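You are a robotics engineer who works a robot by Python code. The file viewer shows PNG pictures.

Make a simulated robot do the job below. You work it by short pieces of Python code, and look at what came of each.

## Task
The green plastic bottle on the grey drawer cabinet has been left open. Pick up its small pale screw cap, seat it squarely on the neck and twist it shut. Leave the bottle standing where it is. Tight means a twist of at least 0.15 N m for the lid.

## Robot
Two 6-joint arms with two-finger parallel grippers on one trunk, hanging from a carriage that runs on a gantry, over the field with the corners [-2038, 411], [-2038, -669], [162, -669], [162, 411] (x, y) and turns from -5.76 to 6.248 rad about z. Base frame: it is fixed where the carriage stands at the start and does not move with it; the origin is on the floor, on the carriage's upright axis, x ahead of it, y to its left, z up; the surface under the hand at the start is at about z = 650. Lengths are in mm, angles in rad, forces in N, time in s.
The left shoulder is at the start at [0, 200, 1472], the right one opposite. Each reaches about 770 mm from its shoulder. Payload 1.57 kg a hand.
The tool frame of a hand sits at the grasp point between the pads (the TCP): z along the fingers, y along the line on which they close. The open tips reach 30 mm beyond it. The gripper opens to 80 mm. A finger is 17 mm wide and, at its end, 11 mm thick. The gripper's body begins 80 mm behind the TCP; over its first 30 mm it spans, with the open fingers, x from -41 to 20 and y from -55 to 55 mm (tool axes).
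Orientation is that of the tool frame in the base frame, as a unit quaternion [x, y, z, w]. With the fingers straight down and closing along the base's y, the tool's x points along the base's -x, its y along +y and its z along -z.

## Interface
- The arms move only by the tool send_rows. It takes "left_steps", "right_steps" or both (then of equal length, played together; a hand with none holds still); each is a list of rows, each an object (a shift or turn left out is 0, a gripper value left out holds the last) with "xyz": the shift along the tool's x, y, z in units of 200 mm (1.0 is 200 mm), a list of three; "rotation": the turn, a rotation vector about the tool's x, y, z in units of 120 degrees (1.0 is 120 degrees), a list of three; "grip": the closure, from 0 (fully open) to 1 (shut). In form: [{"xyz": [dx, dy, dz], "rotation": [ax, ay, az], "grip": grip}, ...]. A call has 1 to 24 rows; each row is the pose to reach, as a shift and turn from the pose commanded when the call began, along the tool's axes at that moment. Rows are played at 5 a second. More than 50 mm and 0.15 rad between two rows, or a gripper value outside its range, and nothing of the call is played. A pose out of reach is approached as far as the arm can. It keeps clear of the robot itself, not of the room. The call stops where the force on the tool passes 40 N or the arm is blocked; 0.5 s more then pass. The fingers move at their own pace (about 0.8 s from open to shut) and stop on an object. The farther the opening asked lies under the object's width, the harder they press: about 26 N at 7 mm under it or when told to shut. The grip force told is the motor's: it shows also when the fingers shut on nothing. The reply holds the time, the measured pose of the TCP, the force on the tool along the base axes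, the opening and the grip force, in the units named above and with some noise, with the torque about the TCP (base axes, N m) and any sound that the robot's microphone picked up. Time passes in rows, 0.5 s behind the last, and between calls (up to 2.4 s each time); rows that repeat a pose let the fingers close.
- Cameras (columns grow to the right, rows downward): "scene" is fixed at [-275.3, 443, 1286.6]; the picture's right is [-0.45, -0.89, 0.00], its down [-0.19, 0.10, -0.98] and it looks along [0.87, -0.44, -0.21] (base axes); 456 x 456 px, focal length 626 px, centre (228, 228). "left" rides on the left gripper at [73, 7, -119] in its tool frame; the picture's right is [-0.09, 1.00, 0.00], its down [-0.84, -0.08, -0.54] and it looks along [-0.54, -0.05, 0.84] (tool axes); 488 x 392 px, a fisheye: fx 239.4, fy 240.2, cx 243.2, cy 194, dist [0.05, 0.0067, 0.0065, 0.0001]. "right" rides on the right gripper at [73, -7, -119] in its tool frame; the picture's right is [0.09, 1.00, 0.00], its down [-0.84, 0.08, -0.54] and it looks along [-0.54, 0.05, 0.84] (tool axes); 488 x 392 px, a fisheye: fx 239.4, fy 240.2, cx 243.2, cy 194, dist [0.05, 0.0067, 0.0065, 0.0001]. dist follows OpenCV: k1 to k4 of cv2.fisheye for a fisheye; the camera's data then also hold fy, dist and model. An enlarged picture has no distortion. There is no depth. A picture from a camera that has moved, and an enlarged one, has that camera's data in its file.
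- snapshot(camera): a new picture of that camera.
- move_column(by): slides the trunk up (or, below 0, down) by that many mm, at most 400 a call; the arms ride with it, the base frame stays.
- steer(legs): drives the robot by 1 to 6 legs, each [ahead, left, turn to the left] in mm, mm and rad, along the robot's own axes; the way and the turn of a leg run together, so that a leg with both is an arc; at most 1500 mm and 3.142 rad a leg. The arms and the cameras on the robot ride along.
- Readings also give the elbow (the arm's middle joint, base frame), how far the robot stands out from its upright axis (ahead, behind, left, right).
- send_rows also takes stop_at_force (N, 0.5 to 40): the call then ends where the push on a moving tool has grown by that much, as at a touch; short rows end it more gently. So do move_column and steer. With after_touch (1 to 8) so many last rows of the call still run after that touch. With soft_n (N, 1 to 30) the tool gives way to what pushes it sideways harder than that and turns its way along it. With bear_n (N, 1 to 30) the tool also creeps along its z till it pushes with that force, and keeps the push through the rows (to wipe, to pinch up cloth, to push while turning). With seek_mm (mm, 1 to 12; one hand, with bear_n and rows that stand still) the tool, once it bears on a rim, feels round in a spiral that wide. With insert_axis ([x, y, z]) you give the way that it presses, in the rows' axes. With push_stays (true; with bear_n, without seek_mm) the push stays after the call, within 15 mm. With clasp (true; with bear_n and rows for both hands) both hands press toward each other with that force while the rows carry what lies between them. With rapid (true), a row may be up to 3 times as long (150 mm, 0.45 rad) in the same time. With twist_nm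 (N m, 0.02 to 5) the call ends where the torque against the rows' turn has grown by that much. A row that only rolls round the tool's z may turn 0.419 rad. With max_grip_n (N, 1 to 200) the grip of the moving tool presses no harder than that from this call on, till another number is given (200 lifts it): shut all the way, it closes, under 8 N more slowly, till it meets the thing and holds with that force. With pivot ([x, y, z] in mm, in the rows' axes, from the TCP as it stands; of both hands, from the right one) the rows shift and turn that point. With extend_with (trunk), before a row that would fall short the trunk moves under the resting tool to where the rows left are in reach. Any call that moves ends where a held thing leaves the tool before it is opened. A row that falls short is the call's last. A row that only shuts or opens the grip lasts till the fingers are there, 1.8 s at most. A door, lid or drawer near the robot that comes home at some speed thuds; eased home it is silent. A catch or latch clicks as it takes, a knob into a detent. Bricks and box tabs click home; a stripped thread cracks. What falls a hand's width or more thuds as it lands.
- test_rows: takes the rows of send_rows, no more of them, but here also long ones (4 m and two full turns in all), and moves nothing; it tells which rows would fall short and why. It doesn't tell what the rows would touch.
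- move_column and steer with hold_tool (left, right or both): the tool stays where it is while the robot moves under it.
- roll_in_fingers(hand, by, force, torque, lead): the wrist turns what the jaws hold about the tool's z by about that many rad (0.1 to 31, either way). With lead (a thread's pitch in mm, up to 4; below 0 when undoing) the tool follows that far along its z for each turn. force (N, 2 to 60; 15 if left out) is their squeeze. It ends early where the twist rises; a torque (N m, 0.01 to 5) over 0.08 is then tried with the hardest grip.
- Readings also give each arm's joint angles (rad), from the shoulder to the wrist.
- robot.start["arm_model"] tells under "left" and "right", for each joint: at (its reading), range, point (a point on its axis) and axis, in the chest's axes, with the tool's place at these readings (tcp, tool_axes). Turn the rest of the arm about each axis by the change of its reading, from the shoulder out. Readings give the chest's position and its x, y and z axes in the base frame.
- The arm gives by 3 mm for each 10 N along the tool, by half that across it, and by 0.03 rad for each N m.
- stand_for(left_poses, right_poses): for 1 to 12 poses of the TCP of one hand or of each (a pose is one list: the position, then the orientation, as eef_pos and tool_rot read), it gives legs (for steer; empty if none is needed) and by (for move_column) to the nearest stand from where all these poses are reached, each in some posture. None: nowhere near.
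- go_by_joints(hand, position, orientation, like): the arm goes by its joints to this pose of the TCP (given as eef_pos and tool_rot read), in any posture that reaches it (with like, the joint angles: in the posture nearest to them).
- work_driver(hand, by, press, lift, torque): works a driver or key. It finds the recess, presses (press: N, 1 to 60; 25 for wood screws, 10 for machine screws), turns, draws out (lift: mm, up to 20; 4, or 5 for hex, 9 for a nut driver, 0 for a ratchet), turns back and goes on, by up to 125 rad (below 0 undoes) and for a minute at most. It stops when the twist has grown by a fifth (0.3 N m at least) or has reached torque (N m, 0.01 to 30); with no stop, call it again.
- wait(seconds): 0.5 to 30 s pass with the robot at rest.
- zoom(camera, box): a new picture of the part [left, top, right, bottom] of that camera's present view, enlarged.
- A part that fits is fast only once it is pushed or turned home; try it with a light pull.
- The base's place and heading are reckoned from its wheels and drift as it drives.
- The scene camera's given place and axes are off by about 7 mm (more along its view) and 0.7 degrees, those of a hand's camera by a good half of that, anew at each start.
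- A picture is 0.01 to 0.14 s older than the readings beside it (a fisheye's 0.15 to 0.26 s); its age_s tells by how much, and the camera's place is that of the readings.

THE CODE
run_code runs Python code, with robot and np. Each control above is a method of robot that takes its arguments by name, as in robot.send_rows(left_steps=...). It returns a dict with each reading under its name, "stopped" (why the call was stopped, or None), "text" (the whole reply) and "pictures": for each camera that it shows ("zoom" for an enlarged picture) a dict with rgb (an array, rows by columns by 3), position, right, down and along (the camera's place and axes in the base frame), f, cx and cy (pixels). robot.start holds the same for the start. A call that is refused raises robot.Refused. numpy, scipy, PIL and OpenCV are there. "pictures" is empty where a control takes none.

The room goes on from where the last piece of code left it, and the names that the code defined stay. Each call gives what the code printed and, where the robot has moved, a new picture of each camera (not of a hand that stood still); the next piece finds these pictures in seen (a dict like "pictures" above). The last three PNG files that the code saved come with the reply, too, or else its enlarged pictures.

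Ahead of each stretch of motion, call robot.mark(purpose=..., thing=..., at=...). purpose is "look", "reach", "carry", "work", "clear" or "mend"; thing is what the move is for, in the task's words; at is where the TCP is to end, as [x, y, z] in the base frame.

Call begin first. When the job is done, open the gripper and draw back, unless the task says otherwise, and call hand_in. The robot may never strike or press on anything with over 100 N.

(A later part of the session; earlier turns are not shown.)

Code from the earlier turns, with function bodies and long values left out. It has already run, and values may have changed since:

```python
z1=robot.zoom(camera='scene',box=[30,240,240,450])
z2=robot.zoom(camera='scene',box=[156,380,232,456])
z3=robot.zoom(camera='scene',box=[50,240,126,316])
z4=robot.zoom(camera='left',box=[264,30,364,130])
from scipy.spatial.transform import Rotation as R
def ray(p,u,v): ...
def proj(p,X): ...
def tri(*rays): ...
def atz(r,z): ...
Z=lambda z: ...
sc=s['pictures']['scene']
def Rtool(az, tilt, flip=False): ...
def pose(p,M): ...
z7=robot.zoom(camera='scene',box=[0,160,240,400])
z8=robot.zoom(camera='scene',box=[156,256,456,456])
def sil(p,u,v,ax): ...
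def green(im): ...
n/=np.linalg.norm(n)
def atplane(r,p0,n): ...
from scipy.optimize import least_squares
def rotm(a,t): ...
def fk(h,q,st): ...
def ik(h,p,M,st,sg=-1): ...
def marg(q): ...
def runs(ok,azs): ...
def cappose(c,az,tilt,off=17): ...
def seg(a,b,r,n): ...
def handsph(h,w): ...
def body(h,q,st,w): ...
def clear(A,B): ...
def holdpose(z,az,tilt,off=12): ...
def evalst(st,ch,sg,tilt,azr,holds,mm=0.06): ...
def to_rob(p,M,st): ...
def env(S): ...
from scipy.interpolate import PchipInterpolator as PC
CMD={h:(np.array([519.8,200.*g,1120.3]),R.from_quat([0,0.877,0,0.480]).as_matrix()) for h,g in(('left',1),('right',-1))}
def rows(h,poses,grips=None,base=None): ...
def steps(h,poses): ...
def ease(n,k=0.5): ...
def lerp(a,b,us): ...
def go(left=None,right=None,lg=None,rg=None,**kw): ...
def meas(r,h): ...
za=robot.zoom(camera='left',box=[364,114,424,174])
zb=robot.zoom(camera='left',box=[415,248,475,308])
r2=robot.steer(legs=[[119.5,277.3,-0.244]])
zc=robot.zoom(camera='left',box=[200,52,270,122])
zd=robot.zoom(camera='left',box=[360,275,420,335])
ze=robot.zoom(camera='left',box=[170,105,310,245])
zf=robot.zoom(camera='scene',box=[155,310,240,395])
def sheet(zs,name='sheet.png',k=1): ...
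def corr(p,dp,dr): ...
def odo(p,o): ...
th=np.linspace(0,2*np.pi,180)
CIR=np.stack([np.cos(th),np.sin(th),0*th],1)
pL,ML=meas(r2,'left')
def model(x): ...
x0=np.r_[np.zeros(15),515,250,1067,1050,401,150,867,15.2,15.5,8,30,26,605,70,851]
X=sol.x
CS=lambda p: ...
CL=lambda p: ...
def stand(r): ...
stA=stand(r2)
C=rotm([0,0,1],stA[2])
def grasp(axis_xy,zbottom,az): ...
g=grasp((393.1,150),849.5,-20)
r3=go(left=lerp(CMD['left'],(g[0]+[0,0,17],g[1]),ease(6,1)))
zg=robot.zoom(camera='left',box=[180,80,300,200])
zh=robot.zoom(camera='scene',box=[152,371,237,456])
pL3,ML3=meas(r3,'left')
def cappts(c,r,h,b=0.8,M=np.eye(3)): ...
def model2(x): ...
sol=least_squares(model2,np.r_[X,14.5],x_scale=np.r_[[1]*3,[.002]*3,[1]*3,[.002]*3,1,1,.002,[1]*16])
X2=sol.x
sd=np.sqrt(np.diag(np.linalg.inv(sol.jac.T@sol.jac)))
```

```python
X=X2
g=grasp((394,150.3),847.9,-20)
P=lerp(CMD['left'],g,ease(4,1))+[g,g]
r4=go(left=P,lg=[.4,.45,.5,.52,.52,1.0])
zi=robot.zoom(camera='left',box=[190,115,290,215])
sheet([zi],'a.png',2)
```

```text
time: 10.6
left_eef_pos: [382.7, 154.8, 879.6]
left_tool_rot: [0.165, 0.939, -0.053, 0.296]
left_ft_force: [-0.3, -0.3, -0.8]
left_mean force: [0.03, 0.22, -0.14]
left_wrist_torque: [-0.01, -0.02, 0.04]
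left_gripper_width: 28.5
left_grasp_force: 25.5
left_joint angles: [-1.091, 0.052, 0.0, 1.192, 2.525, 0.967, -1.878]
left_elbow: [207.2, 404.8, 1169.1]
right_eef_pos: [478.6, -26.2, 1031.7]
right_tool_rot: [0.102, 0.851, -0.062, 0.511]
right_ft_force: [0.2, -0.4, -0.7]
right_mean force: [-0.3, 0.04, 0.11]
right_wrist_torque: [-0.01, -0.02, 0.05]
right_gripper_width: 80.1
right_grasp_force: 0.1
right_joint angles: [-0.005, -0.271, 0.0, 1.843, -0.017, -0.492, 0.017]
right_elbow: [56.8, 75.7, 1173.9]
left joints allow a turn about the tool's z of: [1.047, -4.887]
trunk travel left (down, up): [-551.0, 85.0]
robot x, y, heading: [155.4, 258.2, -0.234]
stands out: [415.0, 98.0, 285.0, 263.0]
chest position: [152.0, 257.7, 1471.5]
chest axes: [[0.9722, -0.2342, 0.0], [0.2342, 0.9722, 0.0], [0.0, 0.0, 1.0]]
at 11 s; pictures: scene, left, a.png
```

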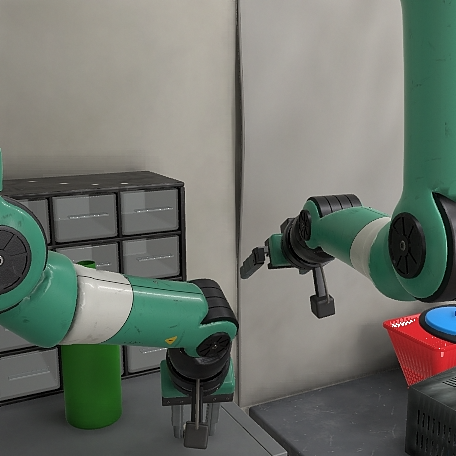

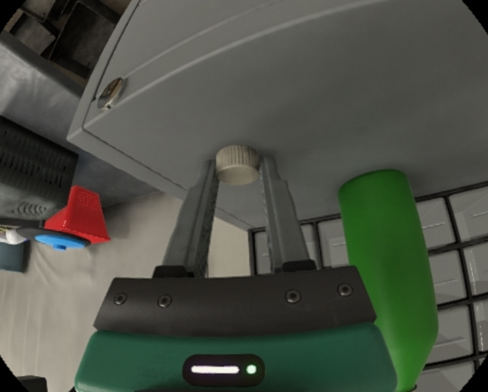

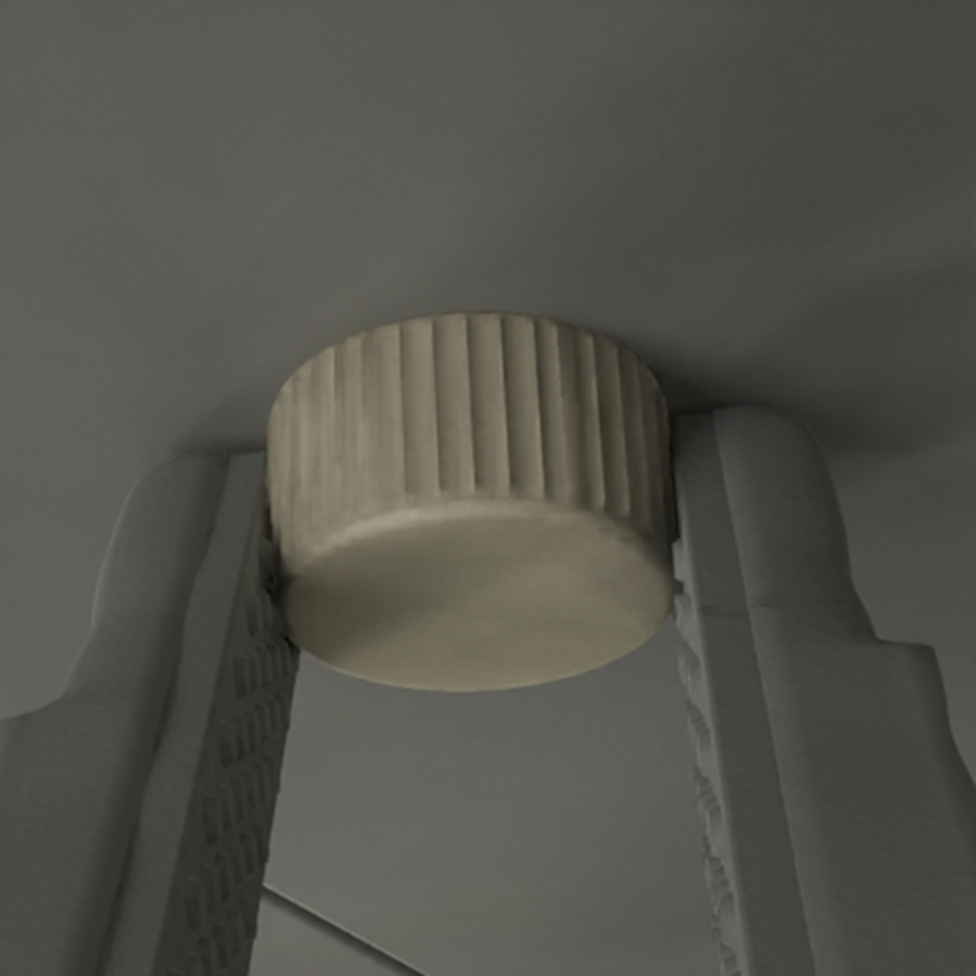

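```python
p=CL(Z(zi))
for t in(-4,0,4):
    uv=proj(p,cappts(np.array([394,150.5,848.3]),14.96,15.5,M=rotm(g[1][:,1],np.radians(t))))*2;print(t,uv.min(0),uv.max(0),np.ptp(uv,axis=0))
NK=np.array([505.5,248.6,1067.3])
def holdpose(z,az,tilt,off=12):
    M=Rtool(az,tilt);return np.array([NK[0],NK[1],z],float)-off*M[:,2],M
def env(S):
    P,r=S[:,:3],S[:,3]
    def box(lo,hi):return (np.linalg.norm(np.maximum(np.maximum(lo-P,P-hi),0),axis=1)-r).min()
    bot=np.array(seg((*NK[:2],880),(*NK[:2],995),38,8)+[(*NK[:2],1030,22),(*NK[:2],1055,17)])
    return dict(org=round(box(np.array([580,64,850]),np.array([760,450,1152]))),cab=round(box(np.array([300,55,0]),np.array([760,500,849]))),bot=round(clear(S,bot)))
print('org',atz(ray(CS(Z(z8)),48,320),848.3),atz(ray(CS(Z(z1)),0,356),848.3))
oc=atz(ray(CS(Z(z8)),48,320),848.3);print(atplane(ray(CS(sc),184,182),oc,n),atplane(ray(CS(Z(z7)),150,57),oc,n))
azr=list(range(-30,100,1))
for zc in(1515,1525,1535,1545,1555):
    st=stA[:3]+(zc,)
    print(zc,[max(runs([marg(ik('left',*grasp(NK,zb,az),st,1))>.04 for az in azr],azr)) for zb in(1074,1060,1053)])
    A=np.vstack([body('left',ik('left',*grasp(NK,1053,az),st,1),st,45) for az in range(-10,71,10)])
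    for z,az,t in((960,30,65),(975,30,65),(975,30,70),(975,35,70),(960,35,70)):
        q=ik('right',*holdpose(z,az,t),st)
        if q is not None:print('   ',z,az,t,q.round(2),round(clear(A,body('right',q,st,80))))
```

```text
-4 [284.345 283.418] [698.559 679.555] [414.213 396.136]
0 [284.379 295.654] [698.612 674.556] [414.233 378.902]
4 [284.444 308.527] [698.578 668.492] [414.134 359.965]
org [592.851  72.863 848.3  ] [586.109 321.055 848.3  ]
[ 592.951   71.018 1148.4  ] [ 584.159  232.723 1150.456]
1515 [(58, -12, 46), (68, -12, 56), (74, -12, 62)]
    960 30 65 [-0.58  0.05  0.    0.96  2.22 -0.2  -2.3 ] 49
    975 30 65 [-0.58  0.    0.    1.09  1.77 -0.16 -1.84] 35
    975 30 70 [-0.58  0.03  0.    0.96  2.49 -0.28 -2.57] 52
    975 35 70 [-0.49  0.05  0.    0.93  2.13 -0.39 -2.29] 50
    960 35 70 [-0.49  0.11  0.    0.76  2.32 -0.46 -2.5 ] 57
1525 [(65, -12, 53), (78, -12, 66), (107, -12, 95)]
    960 30 65 [-0.58  0.08  0.    0.86  2.43 -0.25 -2.52] 49
    975 30 65 [-0.58  0.03  0.    1.01  2.08 -0.18 -2.16] 35
    975 30 70 [-0.58  0.07  0.    0.85  2.61 -0.34 -2.7 ] 52
    975 35 70 [-0.49  0.09  0.    0.83  2.26 -0.43 -2.43] 50
    960 35 70 [-0.49  0.17  0.    0.6   2.45 -0.53 -2.64] 57
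1535 [(73, -12, 61), (106, -12, 94), (103, -12, 91)]
    960 30 65 [-0.58  0.13  0.    0.73  2.6  -0.31 -2.69] 49
    975 30 65 [-0.58  0.06  0.    0.91  2.33 -0.22 -2.42] 35
    975 30 70 [-0.58  0.11  0.    0.73  2.7  -0.41 -2.8 ] 52
    975 35 70 [-0.49  0.14  0.    0.69  2.38 -0.49 -2.57] 50
1545 [(107, -12, 95), (103, -13, 90), (100, -13, 87)]
    960 30 65 [-0.58  0.19  0.    0.56  2.73 -0.4  -2.83] 49
    975 30 65 [-0.58  0.1   0.    0.8   2.52 -0.28 -2.61] 35
    975 30 70 [-0.58  0.18  0.    0.55  2.79 -0.51 -2.89] 52
    975 35 70 [-0.49  0.22  0.    0.49  2.51 -0.59 -2.72] 50
1555 [(103, -12, 91), (99, -13, 86), (97, -13, 84)]
    975 30 65 [-0.58  0.16  0.    0.66  2.67 -0.35 -2.77] 35
at 11 s; pictures: none, as the robot has not moved
```

```python
hover=grasp(NK,1074,84)
robot.mark(purpose='carry',thing='small pale screw cap',at=[float(v) for v in grasp(NK,1060,84)[0]])
r5=robot.move_column(by=72);print(r5['text'])
stB=stand(r5);dz=stB[3]-stA[3]
for h in CMD:CMD[h]=(CMD[h][0]+[0,0,dz],CMD[h][1])
N=20;us=ease(N,.7)
def bez(P,u):
    P=[np.array(p,float) for p in P]
    while len(P)>1:P=[a+(b-a)*u for a,b in zip(P,P[1:])]
    return P[0]
p0=CMD['left'][0]
PLs=[(bez([p0,p0+[20,25,110],hover[0]+[-55,-30,0],hover[0]],u),Rtool(-20+104*u,35)) for u in us]
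pre=holdpose(985,28,70,off=62)
qa=ik('right',*CMD['right'],stB);qb=ik('right',*pre,stB,1);print(qa,qb)
PRs=[]
for u in us:
    q=qa+(qb-qa)*u;k=max(0,(u-.7)/.3);q[[4,6]]=qb[[4,6]]*k
    p,M,_=fk('right',q,stB);PRs.append((p,R.from_matrix(M).as_matrix()))
    ql=ik('left',*PLs[len(PRs)-1],stB,1);A=body('left',ql,stB,30);Bq=body('right',q,stB,80)
    print(PLs[len(PRs)-1][0].round(),round(marg(ql),2),env(A),p.round(),env(Bq),round(clear(A,Bq)))
print(steps('left',PLs).max(0),steps('right',PRs).max(0))
print(robot.test_rows(left_steps=rows('left',PLs),right_steps=rows('right',PRs))['text'])
```

```text
time: 12.1
left_eef_pos: [382.6, 153.3, 950.6]
left_tool_rot: [0.165, 0.939, -0.054, 0.296]
left_ft_force: [0.0, 0.0, -0.2]
left_wrist_torque: [0.0, 0.03, 0.0]
left_gripper_width: 28.5
left_grasp_force: 25.5
left_joint angles: [-1.091, 0.052, 0.0, 1.19, 2.525, 0.965, -1.876]
left_elbow: [212.2, 405.1, 1242.7]
right_eef_pos: [478.9, -27.2, 1102.8]
right_tool_rot: [0.102, 0.851, -0.062, 0.511]
right_ft_force: [0.1, -0.7, -0.6]
right_wrist_torque: [-0.01, 0.01, 0.01]
right_gripper_width: 80.1
right_grasp_force: 0.0
right_joint angles: [-0.005, -0.271, 0.0, 1.841, -0.019, -0.49, 0.019]
right_elbow: [58.1, 76.4, 1245.6]
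trunk travel left (down, up): [-623.0, 13.0]
robot x, y, heading: [155.4, 258.2, -0.234]
stands out: [416.0, 98.0, 285.0, 263.0]
chest position: [151.7, 257.3, 1542.6]
chest axes: [[0.9722, -0.2342, 0.0], [0.2342, 0.9722, 0.0], [0.0, 0.0, 1.0]]
[ 0.001 -0.272  0.     1.837  0.002 -0.482 -0.002] [-0.583 -0.134  0.     1.136 -0.557  0.254  0.494]
[384. 156. 957.] 0.33 {'org': 168, 'cab': 81, 'bot': 81} [ 480.  -23. 1099.] {'org': 75, 'cab': 227, 'bot': 201} 82
[386. 158. 966.] 0.33 {'org': 167, 'cab': 90, 'bot': 78} [ 483.  -17. 1096.] {'org': 69, 'cab': 222, 'bot': 194} 70
[389. 161. 978.] 0.33 {'org': 166, 'cab': 102, 'bot': 75} [ 486.   -8. 1092.] {'org': 64, 'cab': 217, 'bot': 185} 55
[392. 164. 991.] 0.33 {'org': 164, 'cab': 115, 'bot': 71} [ 489.    1. 1088.] {'org': 58, 'cab': 210, 'bot': 173} 39
[ 396.  168. 1005.] 0.33 {'org': 162, 'cab': 128, 'bot': 66} [ 492.   13. 1082.] {'org': 54, 'cab': 202, 'bot': 160} 24
[ 402.  173. 1019.] 0.33 {'org': 155, 'cab': 143, 'bot': 60} [ 495.   26. 1077.] {'org': 52, 'cab': 194, 'bot': 146} 12
[ 408.  178. 1033.] 0.33 {'org': 147, 'cab': 157, 'bot': 56} [ 497.   39. 1071.] {'org': 51, 'cab': 186, 'bot': 130} 8
[ 415.  183. 1046.] 0.33 {'org': 138, 'cab': 170, 'bot': 54} [ 499.   54. 1065.] {'org': 51, 'cab': 178, 'bot': 114} 12
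[ 422.  188. 1058.] 0.3 {'org': 128, 'cab': 182, 'bot': 52} [ 499.   69. 1059.] {'org': 52, 'cab': 170, 'bot': 96} 3
[ 430.  194. 1069.] 0.23 {'org': 118, 'cab': 193, 'bot': 52} [ 499.   85. 1052.] {'org': 54, 'cab': 162, 'bot': 79} -16
[ 439.  199. 1079.] 0.16 {'org': 108, 'cab': 202, 'bot': 47} [ 498.  100. 1046.] {'org': 49, 'cab': 154, 'bot': 62} -16
[ 448.  205. 1086.] 0.12 {'org': 98, 'cab': 210, 'bot': 35} [ 496.  115. 1041.] {'org': 49, 'cab': 147, 'bot': 45} -8
[ 457.  210. 1093.] 0.08 {'org': 89, 'cab': 216, 'bot': 26} [ 493.  130. 1036.] {'org': 50, 'cab': 140, 'bot': 29} 8
[ 466.  215. 1097.] 0.05 {'org': 80, 'cab': 221, 'bot': 18} [ 489.  145. 1031.] {'org': 52, 'cab': 134, 'bot': 13} 30
[ 475.  220. 1101.] 0.03 {'org': 71, 'cab': 224, 'bot': 12} [ 484.  161. 1026.] {'org': 55, 'cab': 128, 'bot': -2} 41
[ 483.  225. 1103.] 0.03 {'org': 63, 'cab': 227, 'bot': 10} [ 478.  177. 1021.] {'org': 59, 'cab': 122, 'bot': -11} 49
[ 490.  229. 1104.] 0.03 {'org': 53, 'cab': 228, 'bot': 9} [ 471.  192. 1016.] {'org': 63, 'cab': 118, 'bot': -11} 55
[ 496.  232. 1105.] 0.03 {'org': 44, 'cab': 229, 'bot': 10} [ 464.  204. 1012.] {'org': 68, 'cab': 114, 'bot': -4} 64
[ 501.  235. 1105.] 0.04 {'org': 36, 'cab': 229, 'bot': 12} [ 458.  214. 1009.] {'org': 73, 'cab': 110, 'bot': 6} 72
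[ 504.  237. 1105.] 0.05 {'org': 32, 'cab': 229, 'bot': 13} [ 454.  221. 1006.] {'org': 77, 'cab': 108, 'bot': 13} 78
[15.943  0.122] [17.553  0.054]
left hand would fall short: row 10, 11 (row 10: the arm would meet the other arm; short by 7.0 mm and 0.052 rad; another posture of the arm reaches the last pose; with extend_with the robot looks for a place from which the rows are in reach)
right hand would fall short: row 11 (row 11: the arm would meet the other arm; short by 9.0 mm and 0.017 rad; the last pose is in reach with the trunk moved by -100.0 mm; with extend_with the robot looks for a place from which the rows are in reach)
at 12 s; pictures: scene, right, left
```

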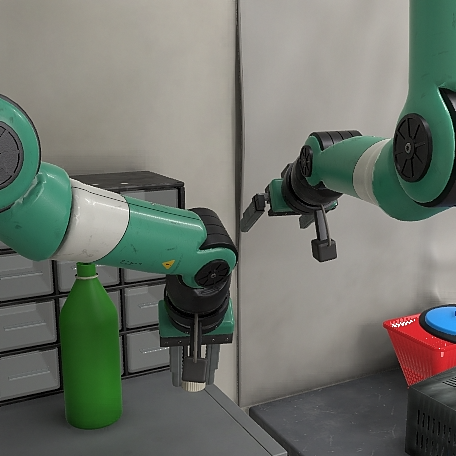

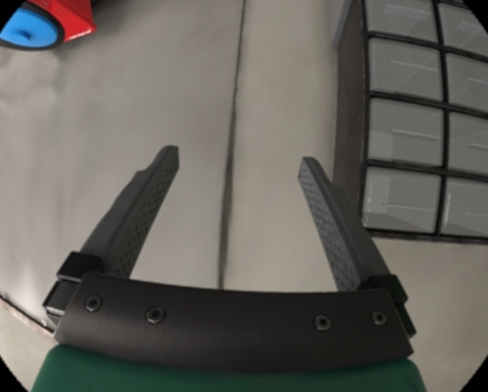

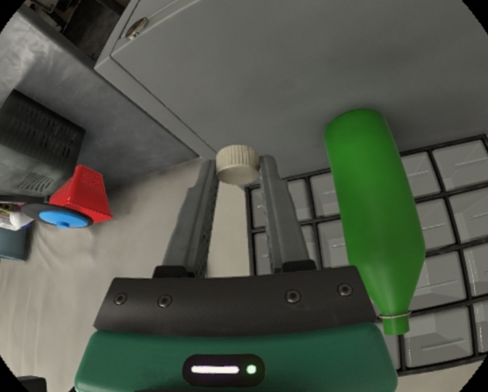

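```python
N=24;us=ease(N,.6)
sm=lambda u:(lambda v:3*v*v-2*v**3)(np.clip(u,0,1))
PLs=[(bez([p0,p0+[5,15,150],hover[0]+[-70,-30,0],hover[0]],u),Rtool(-20+104*(.6*sm((u-.1)/.9)+.4*u*u),35)) for u in us]
pre=holdpose(985,28,70,off=66);qb=ik('right',*pre,stB,1)
qm=ik('right',np.array([455,75,992.]),Rtool(1.9,68),stB,1);qn=ik('right',np.array([436,170,1000.]),Rtool(19,70),stB,1);print(qm,qn,qb)
qm[[4,6]]=0
fr=PC([0,.5,.8,1],[qa,qm,qn,qb])
PRs=[]
for u,pl in zip(us,PLs):
    q=fr(u);p,M,_=fk('right',q,stB);PRs.append((p,R.from_matrix(M).as_matrix()))
    ql=ik('left',*pl,stB,1);A=body('left',ql,stB,30);Bq=body('right',q,stB,80)
    print(pl[0].round(),round(marg(ql),2),env(A),p.round(),q[4:6].round(2),env(Bq),round(clear(A,Bq)))
print(steps('left',PLs).max(0),steps('right',PRs).max(0))
print(robot.test_rows(left_steps=rows('left',PLs),right_steps=rows('right',PRs))['text'])
```

```text
[-0.271 -0.212  0.     1.166  0.004  0.232 -0.003] [-0.518 -0.229  0.     1.184 -0.177  0.27   0.154] [-0.58  -0.15   0.     1.159 -0.582  0.249  0.517]
[383. 155. 959.] 0.32 {'org': 169, 'cab': 83, 'bot': 82} [ 480.  -24. 1093.] [ 0.   -0.44] {'org': 76, 'cab': 221, 'bot': 200} 82
[384. 157. 970.] 0.3 {'org': 168, 'cab': 94, 'bot': 81} [ 480.  -20. 1083.] [ 0.   -0.38] {'org': 73, 'cab': 209, 'bot': 193} 75
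[385. 158. 982.] 0.28 {'org': 167, 'cab': 106, 'bot': 79} [ 480.  -15. 1070.] [ 0.   -0.32] {'org': 71, 'cab': 196, 'bot': 184} 70
[386. 160. 995.] 0.27 {'org': 166, 'cab': 119, 'bot': 77} [ 480.   -9. 1057.] [ 0.   -0.25] {'org': 69, 'cab': 181, 'bot': 174} 67
[ 388.  163. 1009.] 0.26 {'org': 164, 'cab': 133, 'bot': 74} [ 478.   -2. 1044.] [ 0.   -0.17] {'org': 69, 'cab': 165, 'bot': 163} 56
[ 390.  165. 1022.] 0.26 {'org': 163, 'cab': 146, 'bot': 71} [ 475.    7. 1031.] [ 0.   -0.09] {'org': 71, 'cab': 150, 'bot': 152} 47
[ 393.  169. 1035.] 0.26 {'org': 160, 'cab': 159, 'bot': 68} [ 471.   17. 1018.] [ 0.   -0.01] {'org': 75, 'cab': 135, 'bot': 141} 43
[ 397.  172. 1047.] 0.28 {'org': 158, 'cab': 171, 'bot': 67} [ 466.   28. 1008.] [0.   0.06] {'org': 80, 'cab': 123, 'bot': 130} 47
[ 401.  176. 1059.] 0.29 {'org': 155, 'cab': 182, 'bot': 66} [462.  39. 999.] [0.   0.12] {'org': 86, 'cab': 112, 'bot': 119} 43
[ 407.  181. 1068.] 0.31 {'org': 151, 'cab': 192, 'bot': 66} [458.  51. 994.] [0.   0.17] {'org': 91, 'cab': 104, 'bot': 107} 42
[ 413.  185. 1077.] 0.33 {'org': 143, 'cab': 201, 'bot': 66} [455.  63. 991.] [0.   0.21] {'org': 95, 'cab': 100, 'bot': 95} 47
[ 419.  190. 1084.] 0.27 {'org': 134, 'cab': 208, 'bot': 62} [455.  75. 992.] [0.   0.23] {'org': 97, 'cab': 99, 'bot': 83} 49
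[ 426.  195. 1090.] 0.2 {'org': 124, 'cab': 214, 'bot': 58} [455.  90. 994.] [-0.01  0.24] {'org': 94, 'cab': 100, 'bot': 68} 49
[ 434.  200. 1095.] 0.14 {'org': 115, 'cab': 218, 'bot': 54} [452. 109. 997.] [-0.03  0.25] {'org': 92, 'cab': 100, 'bot': 52} 53
[ 442.  205. 1098.] 0.09 {'org': 105, 'cab': 222, 'bot': 45} [449. 128. 998.] [-0.06  0.26] {'org': 93, 'cab': 101, 'bot': 37} 56
[ 450.  210. 1101.] 0.05 {'org': 96, 'cab': 225, 'bot': 35} [444. 146. 999.] [-0.1   0.27] {'org': 95, 'cab': 102, 'bot': 28} 64
[ 458.  214. 1103.] 0.03 {'org': 88, 'cab': 226, 'bot': 26} [ 439.  161. 1000.] [-0.14  0.27] {'org': 98, 'cab': 102, 'bot': 24} 69
[ 466.  219. 1104.] 0.01 {'org': 79, 'cab': 228, 'bot': 19} [ 436.  171. 1000.] [-0.18  0.27] {'org': 100, 'cab': 102, 'bot': 24} 72
[ 474.  223. 1105.] 0.01 {'org': 72, 'cab': 228, 'bot': 13} [ 435.  181. 1001.] [-0.24  0.27] {'org': 100, 'cab': 102, 'bot': 23} 78
[ 482.  226. 1105.] 0.01 {'org': 64, 'cab': 229, 'bot': 10} [ 437.  192. 1002.] [-0.32  0.27] {'org': 96, 'cab': 104, 'bot': 21} 78
[ 489.  230. 1105.] 0.01 {'org': 53, 'cab': 229, 'bot': 9} [ 441.  201. 1004.] [-0.39  0.26] {'org': 92, 'cab': 105, 'bot': 19} 78
[ 495.  233. 1105.] 0.02 {'org': 44, 'cab': 229, 'bot': 10} [ 444.  209. 1006.] [-0.47  0.26] {'org': 87, 'cab': 107, 'bot': 18} 78
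[ 500.  235. 1105.] 0.04 {'org': 37, 'cab': 229, 'bot': 11} [ 448.  215. 1007.] [-0.53  0.25] {'org': 83, 'cab': 108, 'bot': 17} 78
[ 504.  237. 1105.] 0.05 {'org': 32, 'cab': 229, 'bot': 13} [ 451.  219. 1008.] [-0.58  0.25] {'org': 80, 'cab': 109, 'bot': 16} 78
[13.995  0.142] [19.658  0.06 ]
every row is in reach
at 12 s; pictures: scene
```

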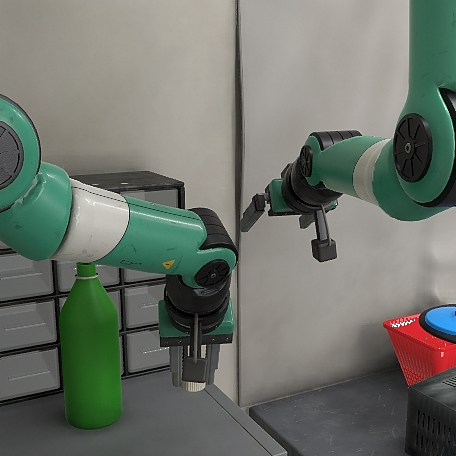

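```python
r6=go(left=PLs,right=PRs)
zj=robot.zoom(camera='left',box=[190,90,290,190])
zk=robot.zoom(camera='scene',box=[50,222,126,298])
zl=robot.zoom(camera='right',box=[140,70,340,270])
sheet([zj],'a.png',2);sheet([zk],'b.png',2);sheet([zl],'c.png',2)
```

```text
time: 17.5
left_eef_pos: [504.8, 236.5, 1107.3]
left_tool_rot: [-0.637, 0.711, 0.2, 0.221]
left_ft_force: [-0.1, 0.0, -0.9]
left_wrist_torque: [0.0, 0.02, 0.0]
left_gripper_width: 28.5
left_grasp_force: 26.2
left_joint angles: [-0.627, 0.682, 0.0, 0.869, 2.679, 1.957, -0.906]
left_elbow: [336.8, 286.8, 1329.0]
right_eef_pos: [452.1, 220.2, 1008.9]
right_tool_rot: [-0.198, 0.795, 0.137, 0.556]
right_ft_force: [-0.2, 0.4, -0.6]
right_wrist_torque: [0.03, -0.04, -0.02]
right_gripper_width: 80.1
right_grasp_force: 0.1
right_joint angles: [-0.579, -0.148, 0.0, 1.164, -0.599, 0.241, 0.534]
right_elbow: [94.2, 58.5, 1237.7]
left joints allow a turn about the tool's z of: [2.094, -3.84]
right joints allow a turn about the tool's z of: [2.443, -3.491]
trunk travel left (down, up): [-623.0, 13.0]
robot x, y, heading: [155.4, 258.2, -0.234]
stands out: [415.0, 94.0, 288.0, 287.0]
chest position: [151.7, 257.3, 1542.6]
chest axes: [[0.9722, -0.2342, 0.0], [0.2342, 0.9722, 0.0], [0.0, 0.0, 1.0]]
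at 17 s; pictures: scene, right, left, a.png, b.png, c.png
```

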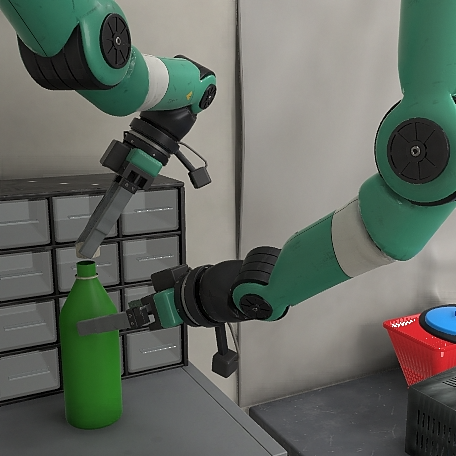

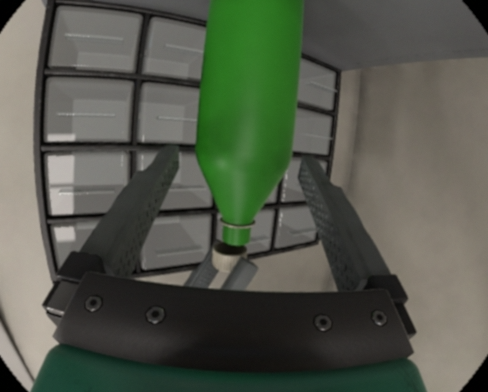

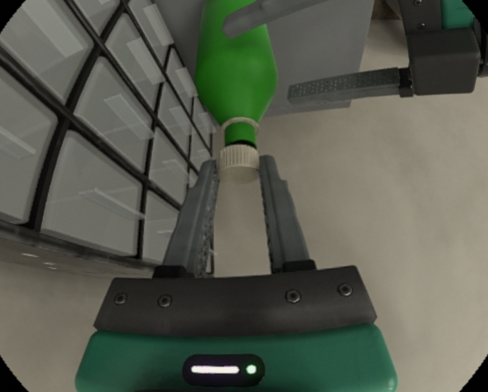

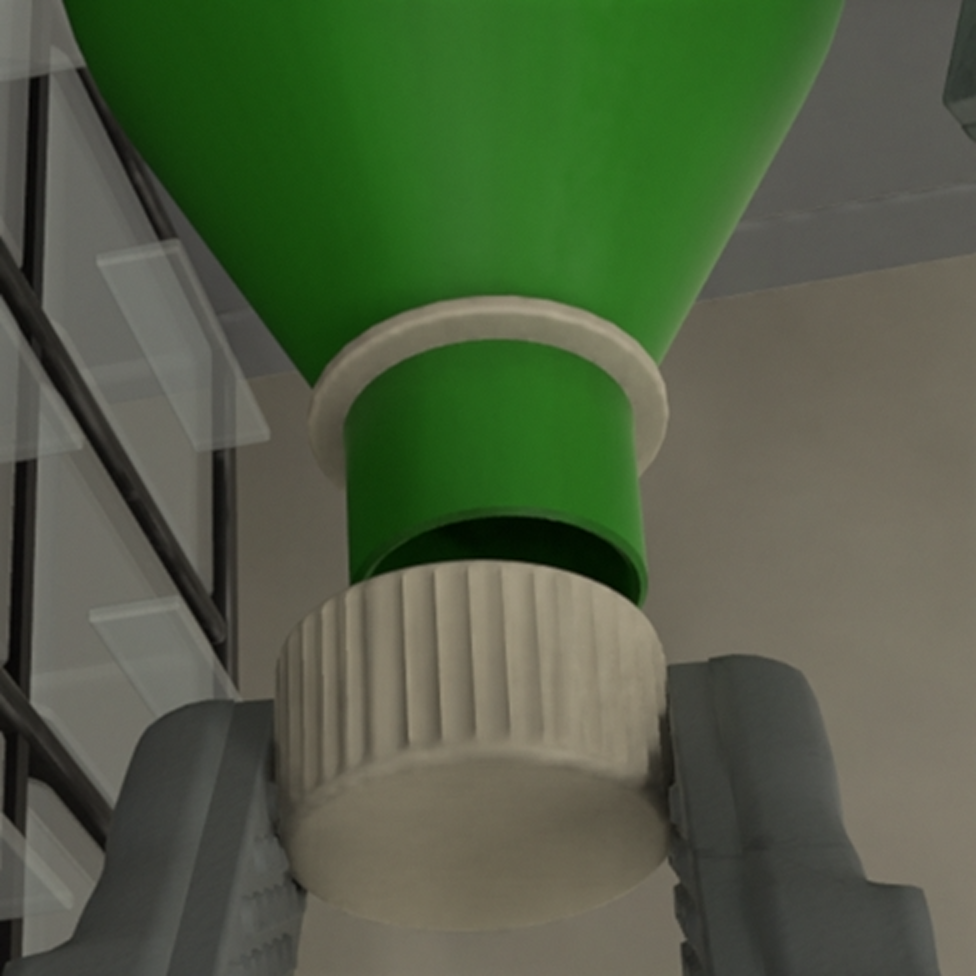

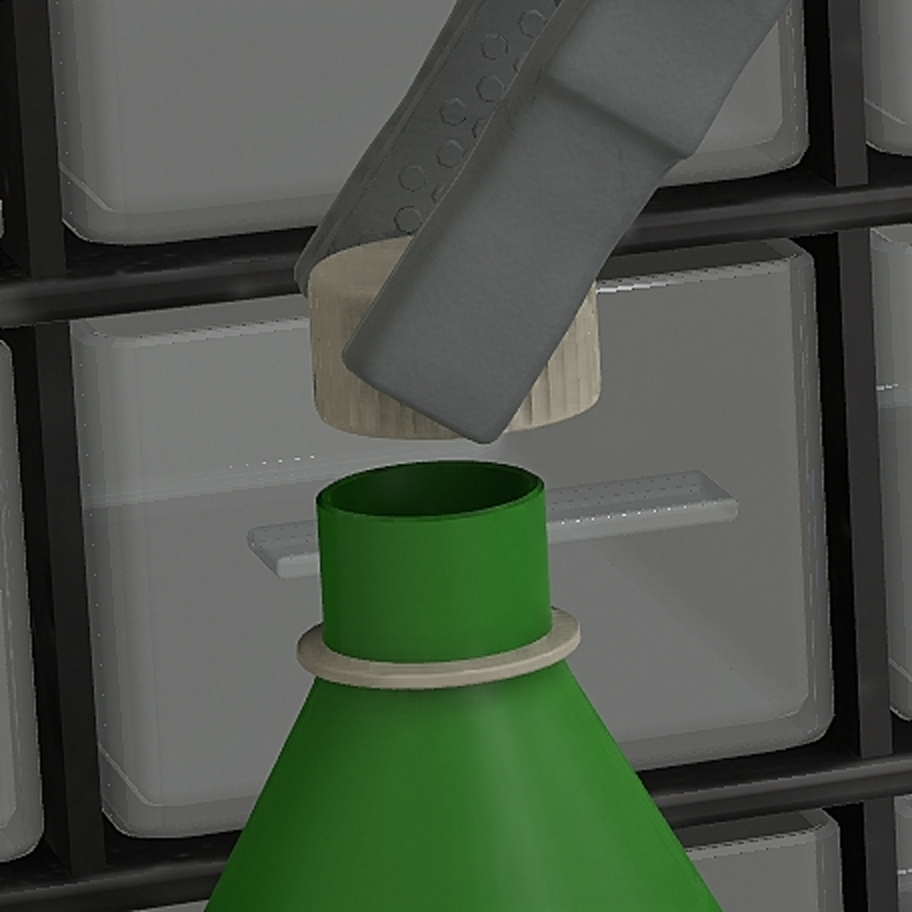

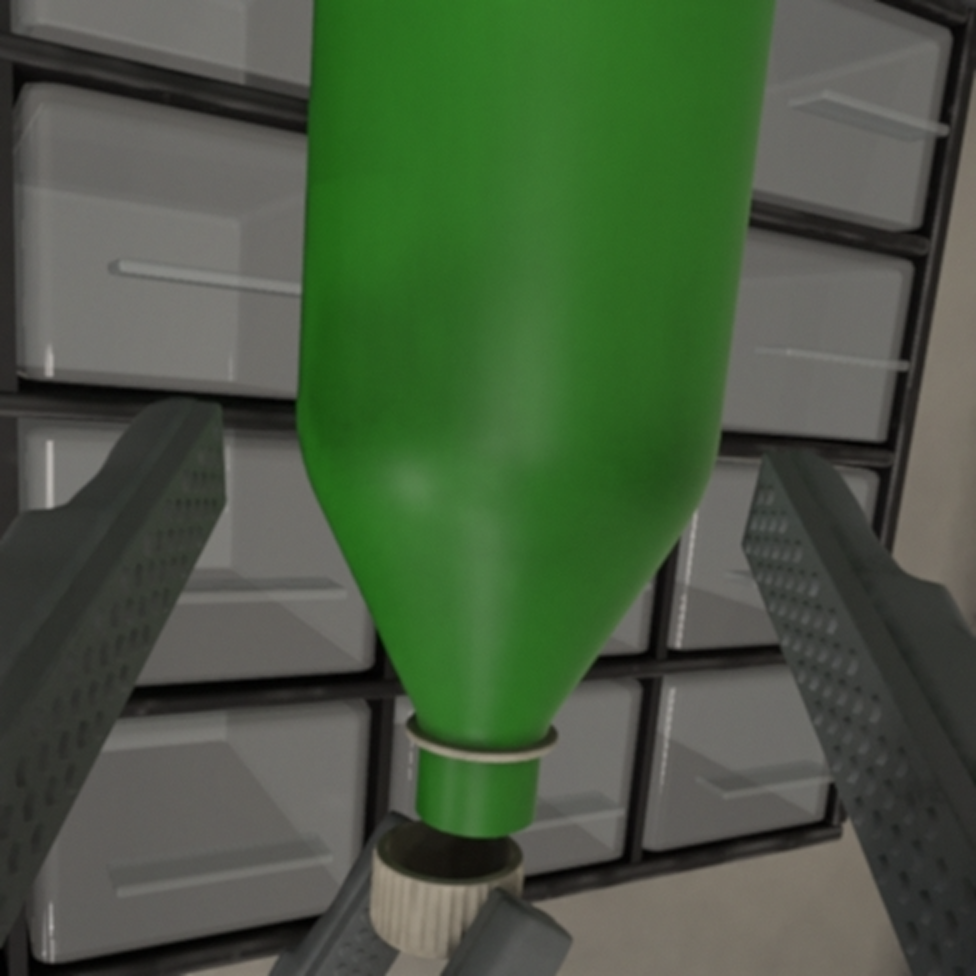

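```python
pR,MR=meas(r6,'right');pL6,ML6=meas(r6,'left')
def fitR(x):
    p=corr(Z(zl),x[:3],x[3:6]);res=[]
    for t,uv in(((7.8,-40.4,30),(221,403)),((-7.8,-40.4,30),(226,500)),((7.8,40.4,30),(765,451)),((-7.8,40.4,30),(743,546))):
        res+=list((proj(p,pR+MR@t)[0]*2-uv)/2.)
    return np.r_[res,x[:3]/[2.3,2.3,4],x[3:]/.0045]
so=least_squares(fitR,np.zeros(6),x_scale=[1,1,1,.002,.002,.002]);XR=so.x;print(XR,so.fun)
CR=lambda p:corr(p,XR[:3],XR[3:])
rg,e=tri(ray(CS(Z(zk)),439/2,645/2),ray(CL(Z(zj)),488.5/2,415/2));print('ring',rg,e)
p=CR(Z(zl));print('ring in right',proj(p,rg)*2)
gm=green(p['rgb'])
for v in range(10,360,25):
    u=np.where(gm[v])[0];a=sil(p,u.min(),v+.5,rg);b=sil(p,u.max()+1,v+.5,rg);print(v,np.round(a,1),np.round(b,1),round(abs(a[0]-b[0]),1),round((a[0]+b[0])/2,1))
print('axis in right tool',MR.T@(np.r_[rg[:2],985]-pR))
cb,e=tri(ray(CS(Z(zk)),458/2,404/2),ray(CL(Z(zj)),471/2,672/2));print('cap bottom',cb,e,ML6.T@(cb-pL6),proj(p,cb)*2)
nt,e=tri(ray(CS(Z(zk)),431/2,490/2),ray(CL(Z(zj)),499/2,595/2));print('neck top',nt,e)
print('right cmd',CMD['right'][0],pR,R.from_matrix(MR@CMD['right'][1].T).as_rotvec());print('left cmd',CMD['left'][0],pL6,R.from_matrix(ML6@CMD['left'][1].T).as_rotvec())
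```

```text
[ 1.534  0.597  9.9    0.     0.001 -0.003] [-0.088  0.541  0.234  0.023  0.182  0.697 -0.246 -1.309  0.667  0.259
  2.475  0.036  0.268 -0.606]
ring [ 503.496  249.471 1050.955] [np.float64(0.5245565416532769), np.float64(0.524556541653445)]
ring in right [[474.664 734.955]]
10 [ 36.4 931.1] [-37.5 924.7] 73.9 -0.6
35 [ 36.3 938.5] [-37.6 932. ] 74.0 -0.6
60 [ 36.9 946.1] [-37.7 939.5] 74.7 -0.4
85 [ 36.2 953.6] [-37.9 947.1] 74.1 -0.8
110 [ 36.2 961.4] [-38.  954.9] 74.2 -0.9
135 [ 36.2 969.3] [-37.8 962.8] 73.9 -0.8
160 [ 36.1 977.5] [-37.9 970.9] 74.0 -0.9
185 [ 36.1 985.7] [-37.7 979.2] 73.7 -0.8
210 [ 36.7 994.3] [-37.5 987.6] 74.1 -0.4
235 [  33.9 1002.7] [-36.9 996.3] 70.8 -1.5
260 [  30.  1011.4] [ -34.2 1005.5] 64.2 -2.1
285 [  25.2 1020.4] [ -29.7 1015.2] 54.9 -2.3
310 [  20.6 1029.7] [ -24.3 1025.4] 44.9 -1.9
335 [  16.7 1039.2] [ -19.1 1035.8] 35.8 -1.2
axis in right tool [ 2.126  1.899 63.729]
cap bottom [ 505.515  245.453 1077.154] [np.float64(0.8227887613597916), np.float64(0.8227887613596654)] [ 9.77   0.176 29.899] [[440.871 858.617]]
neck top [ 503.6    249.316 1068.371] [np.float64(0.6292465434798434), np.float64(0.6292465434798723)]
right cmd [ 450.725  219.413 1007.524] [ 452.1  220.2 1008.9] [-0.003  0.    -0.002]
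left cmd [ 504.246  236.666 1105.4  ] [ 504.8  236.5 1107.3] [-0.005  0.003 -0.004]
at 17 s; pictures: none, as the robot has not moved
```

```python
p0,M0=CMD['right']
hold=(p0+M0@[2.1,2.7,50]+[0,0,-4],M0);print(hold[0],ik('right',*hold,stB,1))
us=ease(7,.8)
PRs=[(p0+(hold[0]-p0-2.7*M0[:,1])*u+2.7*M0[:,1]*min(1,u*3),M0) for u in us]+[hold]*4
hv=(CMD['left'][0]+[-1.9,3.9,-4.5],CMD['left'][1])
PLs=lerp(CMD['left'],hv,ease(9,1))+[hv]*2
robot.mark(purpose='reach',thing='green plastic bottle',at=[float(v) for v in hold[0]])
r7=go(left=PLs,right=PRs,rg=[0]*8+[.06,.125,.125])
def look3():
    a=robot.zoom(camera='left',box=[190,90,290,190]);b=robot.zoom(camera='scene',box=[50,222,126,298])
    sheet([a],'a.png',2);sheet([b],'b.png',2);return a,b
zj2,zk2=look3()
```

```text
[490.312 243.513 984.453] [-0.624  0.099  0.     0.732 -0.247  0.4    0.193]
time: 20.1
left_eef_pos: [502.0, 240.6, 1102.1]
left_tool_rot: [-0.636, 0.711, 0.201, 0.222]
left_ft_force: [-0.6, -0.5, -0.1]
left_mean force: [0.13, -0.21, 0.17]
left_wrist_torque: [0.0, 0.02, 0.02]
left_gripper_width: 28.5
left_grasp_force: 26.3
left_joint angles: [-0.627, 0.663, 0.0, 0.883, 2.679, 1.951, -0.906]
left_elbow: [338.1, 292.3, 1327.1]
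right_eef_pos: [492.2, 243.8, 985.0]
right_tool_rot: [-0.198, 0.795, 0.137, 0.556]
right_ft_force: [-0.7, 0.1, -0.5]
right_mean force: [0.03, -0.52, 0.29]
right_wrist_torque: [0.01, 0.03, -0.02]
right_gripper_width: 73.2
right_grasp_force: 12.5
right_joint angles: [-0.623, 0.106, 0.0, 0.723, -0.241, 0.401, 0.185]
right_elbow: [165.3, 88.4, 1246.4]
left joints allow a turn about the tool's z of: [2.094, -3.84]
right joints allow a turn about the tool's z of: [2.793, -3.142]
trunk travel left (down, up): [-623.0, 13.0]
robot x, y, heading: [155.4, 258.2, -0.234]
stands out: [412.0, 94.0, 288.0, 288.0]
chest position: [151.7, 257.3, 1542.6]
chest axes: [[0.9722, -0.2342, 0.0], [0.2342, 0.9722, 0.0], [0.0, 0.0, 1.0]]
at 20 s; pictures: scene, right, left, a.png, b.png
```

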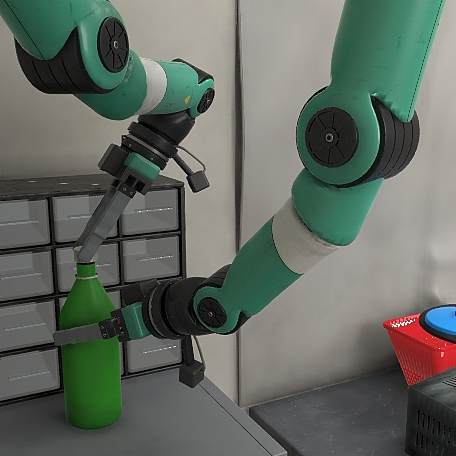

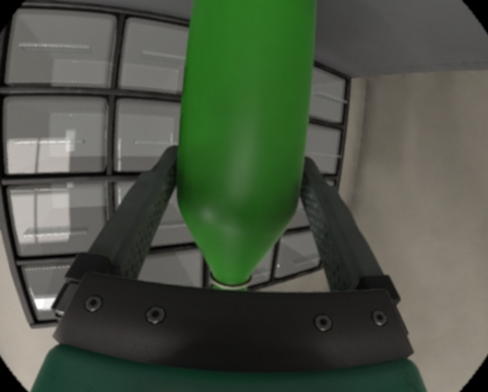

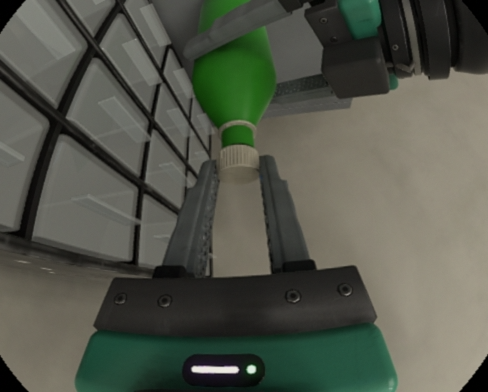

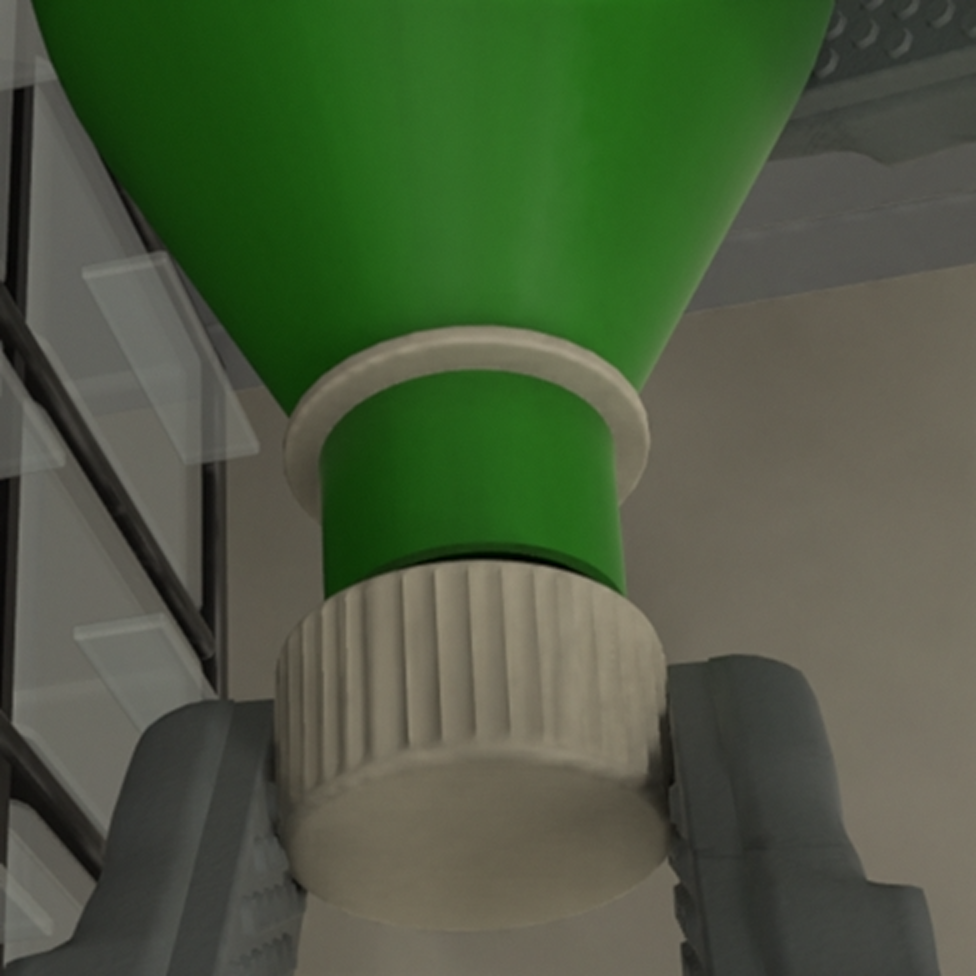

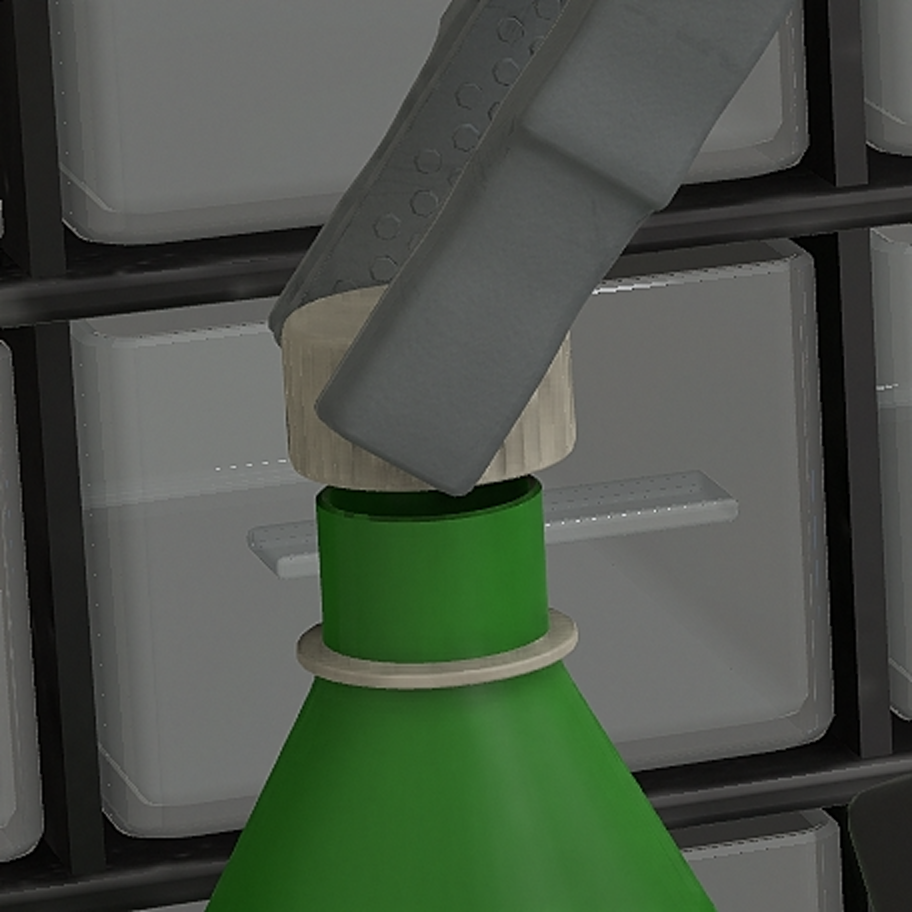

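```python
p0,M0=CMD['left'];AXC=p0+[-0.4,0.4,0]
dzs=[2,4,5.5]+list(np.arange(6.5,18.1,1.0))
robot.mark(purpose='carry',thing='small pale screw cap',at=[float(v) for v in AXC-[0,0,14]])
r8=go(left=[(AXC-[0,0,d],M0) for d in dzs],stop_at_force=2.5)
zj3,zk3=look3()
```

```text
time: 23.4
left_eef_pos: [503.3, 240.5, 1088.5]
left_tool_rot: [-0.636, 0.711, 0.201, 0.222]
left_ft_force: [-1.4, -0.1, 1.1]
left_wrist_torque: [0.03, 0.0, -0.01]
left_gripper_width: 28.5
left_grasp_force: 25.9
left_joint angles: [-0.625, 0.675, 0.0, 0.803, 2.688, 1.89, -0.874]
left_elbow: [340.1, 288.3, 1327.9]
right_eef_pos: [492.6, 243.8, 985.1]
right_tool_rot: [-0.198, 0.795, 0.138, 0.556]
right_ft_force: [0.8, 0.6, 0.1]
right_wrist_torque: [0.01, 0.01, -0.04]
right_gripper_width: 73.2
right_grasp_force: 12.4
right_joint angles: [-0.623, 0.106, 0.0, 0.724, -0.241, 0.4, 0.187]
right_elbow: [165.3, 88.4, 1246.4]
left joints allow a turn about the tool's z of: [2.094, -3.84]
trunk travel left (down, up): [-623.0, 13.0]
robot x, y, heading: [155.4, 258.3, -0.234]
stands out: [412.0, 94.0, 288.0, 288.0]
chest position: [151.8, 257.3, 1542.5]
chest axes: [[0.9722, -0.2342, 0.0001], [0.2342, 0.9722, 0.0], [-0.0001, 0.0, 1.0]]
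stopped in row 14 (left hand): the force on the tool changed by as much as was asked; the commanded pose now lies on the row's line, as far along as the tool got
at 23 s; pictures: scene, left, a.png, b.png
```

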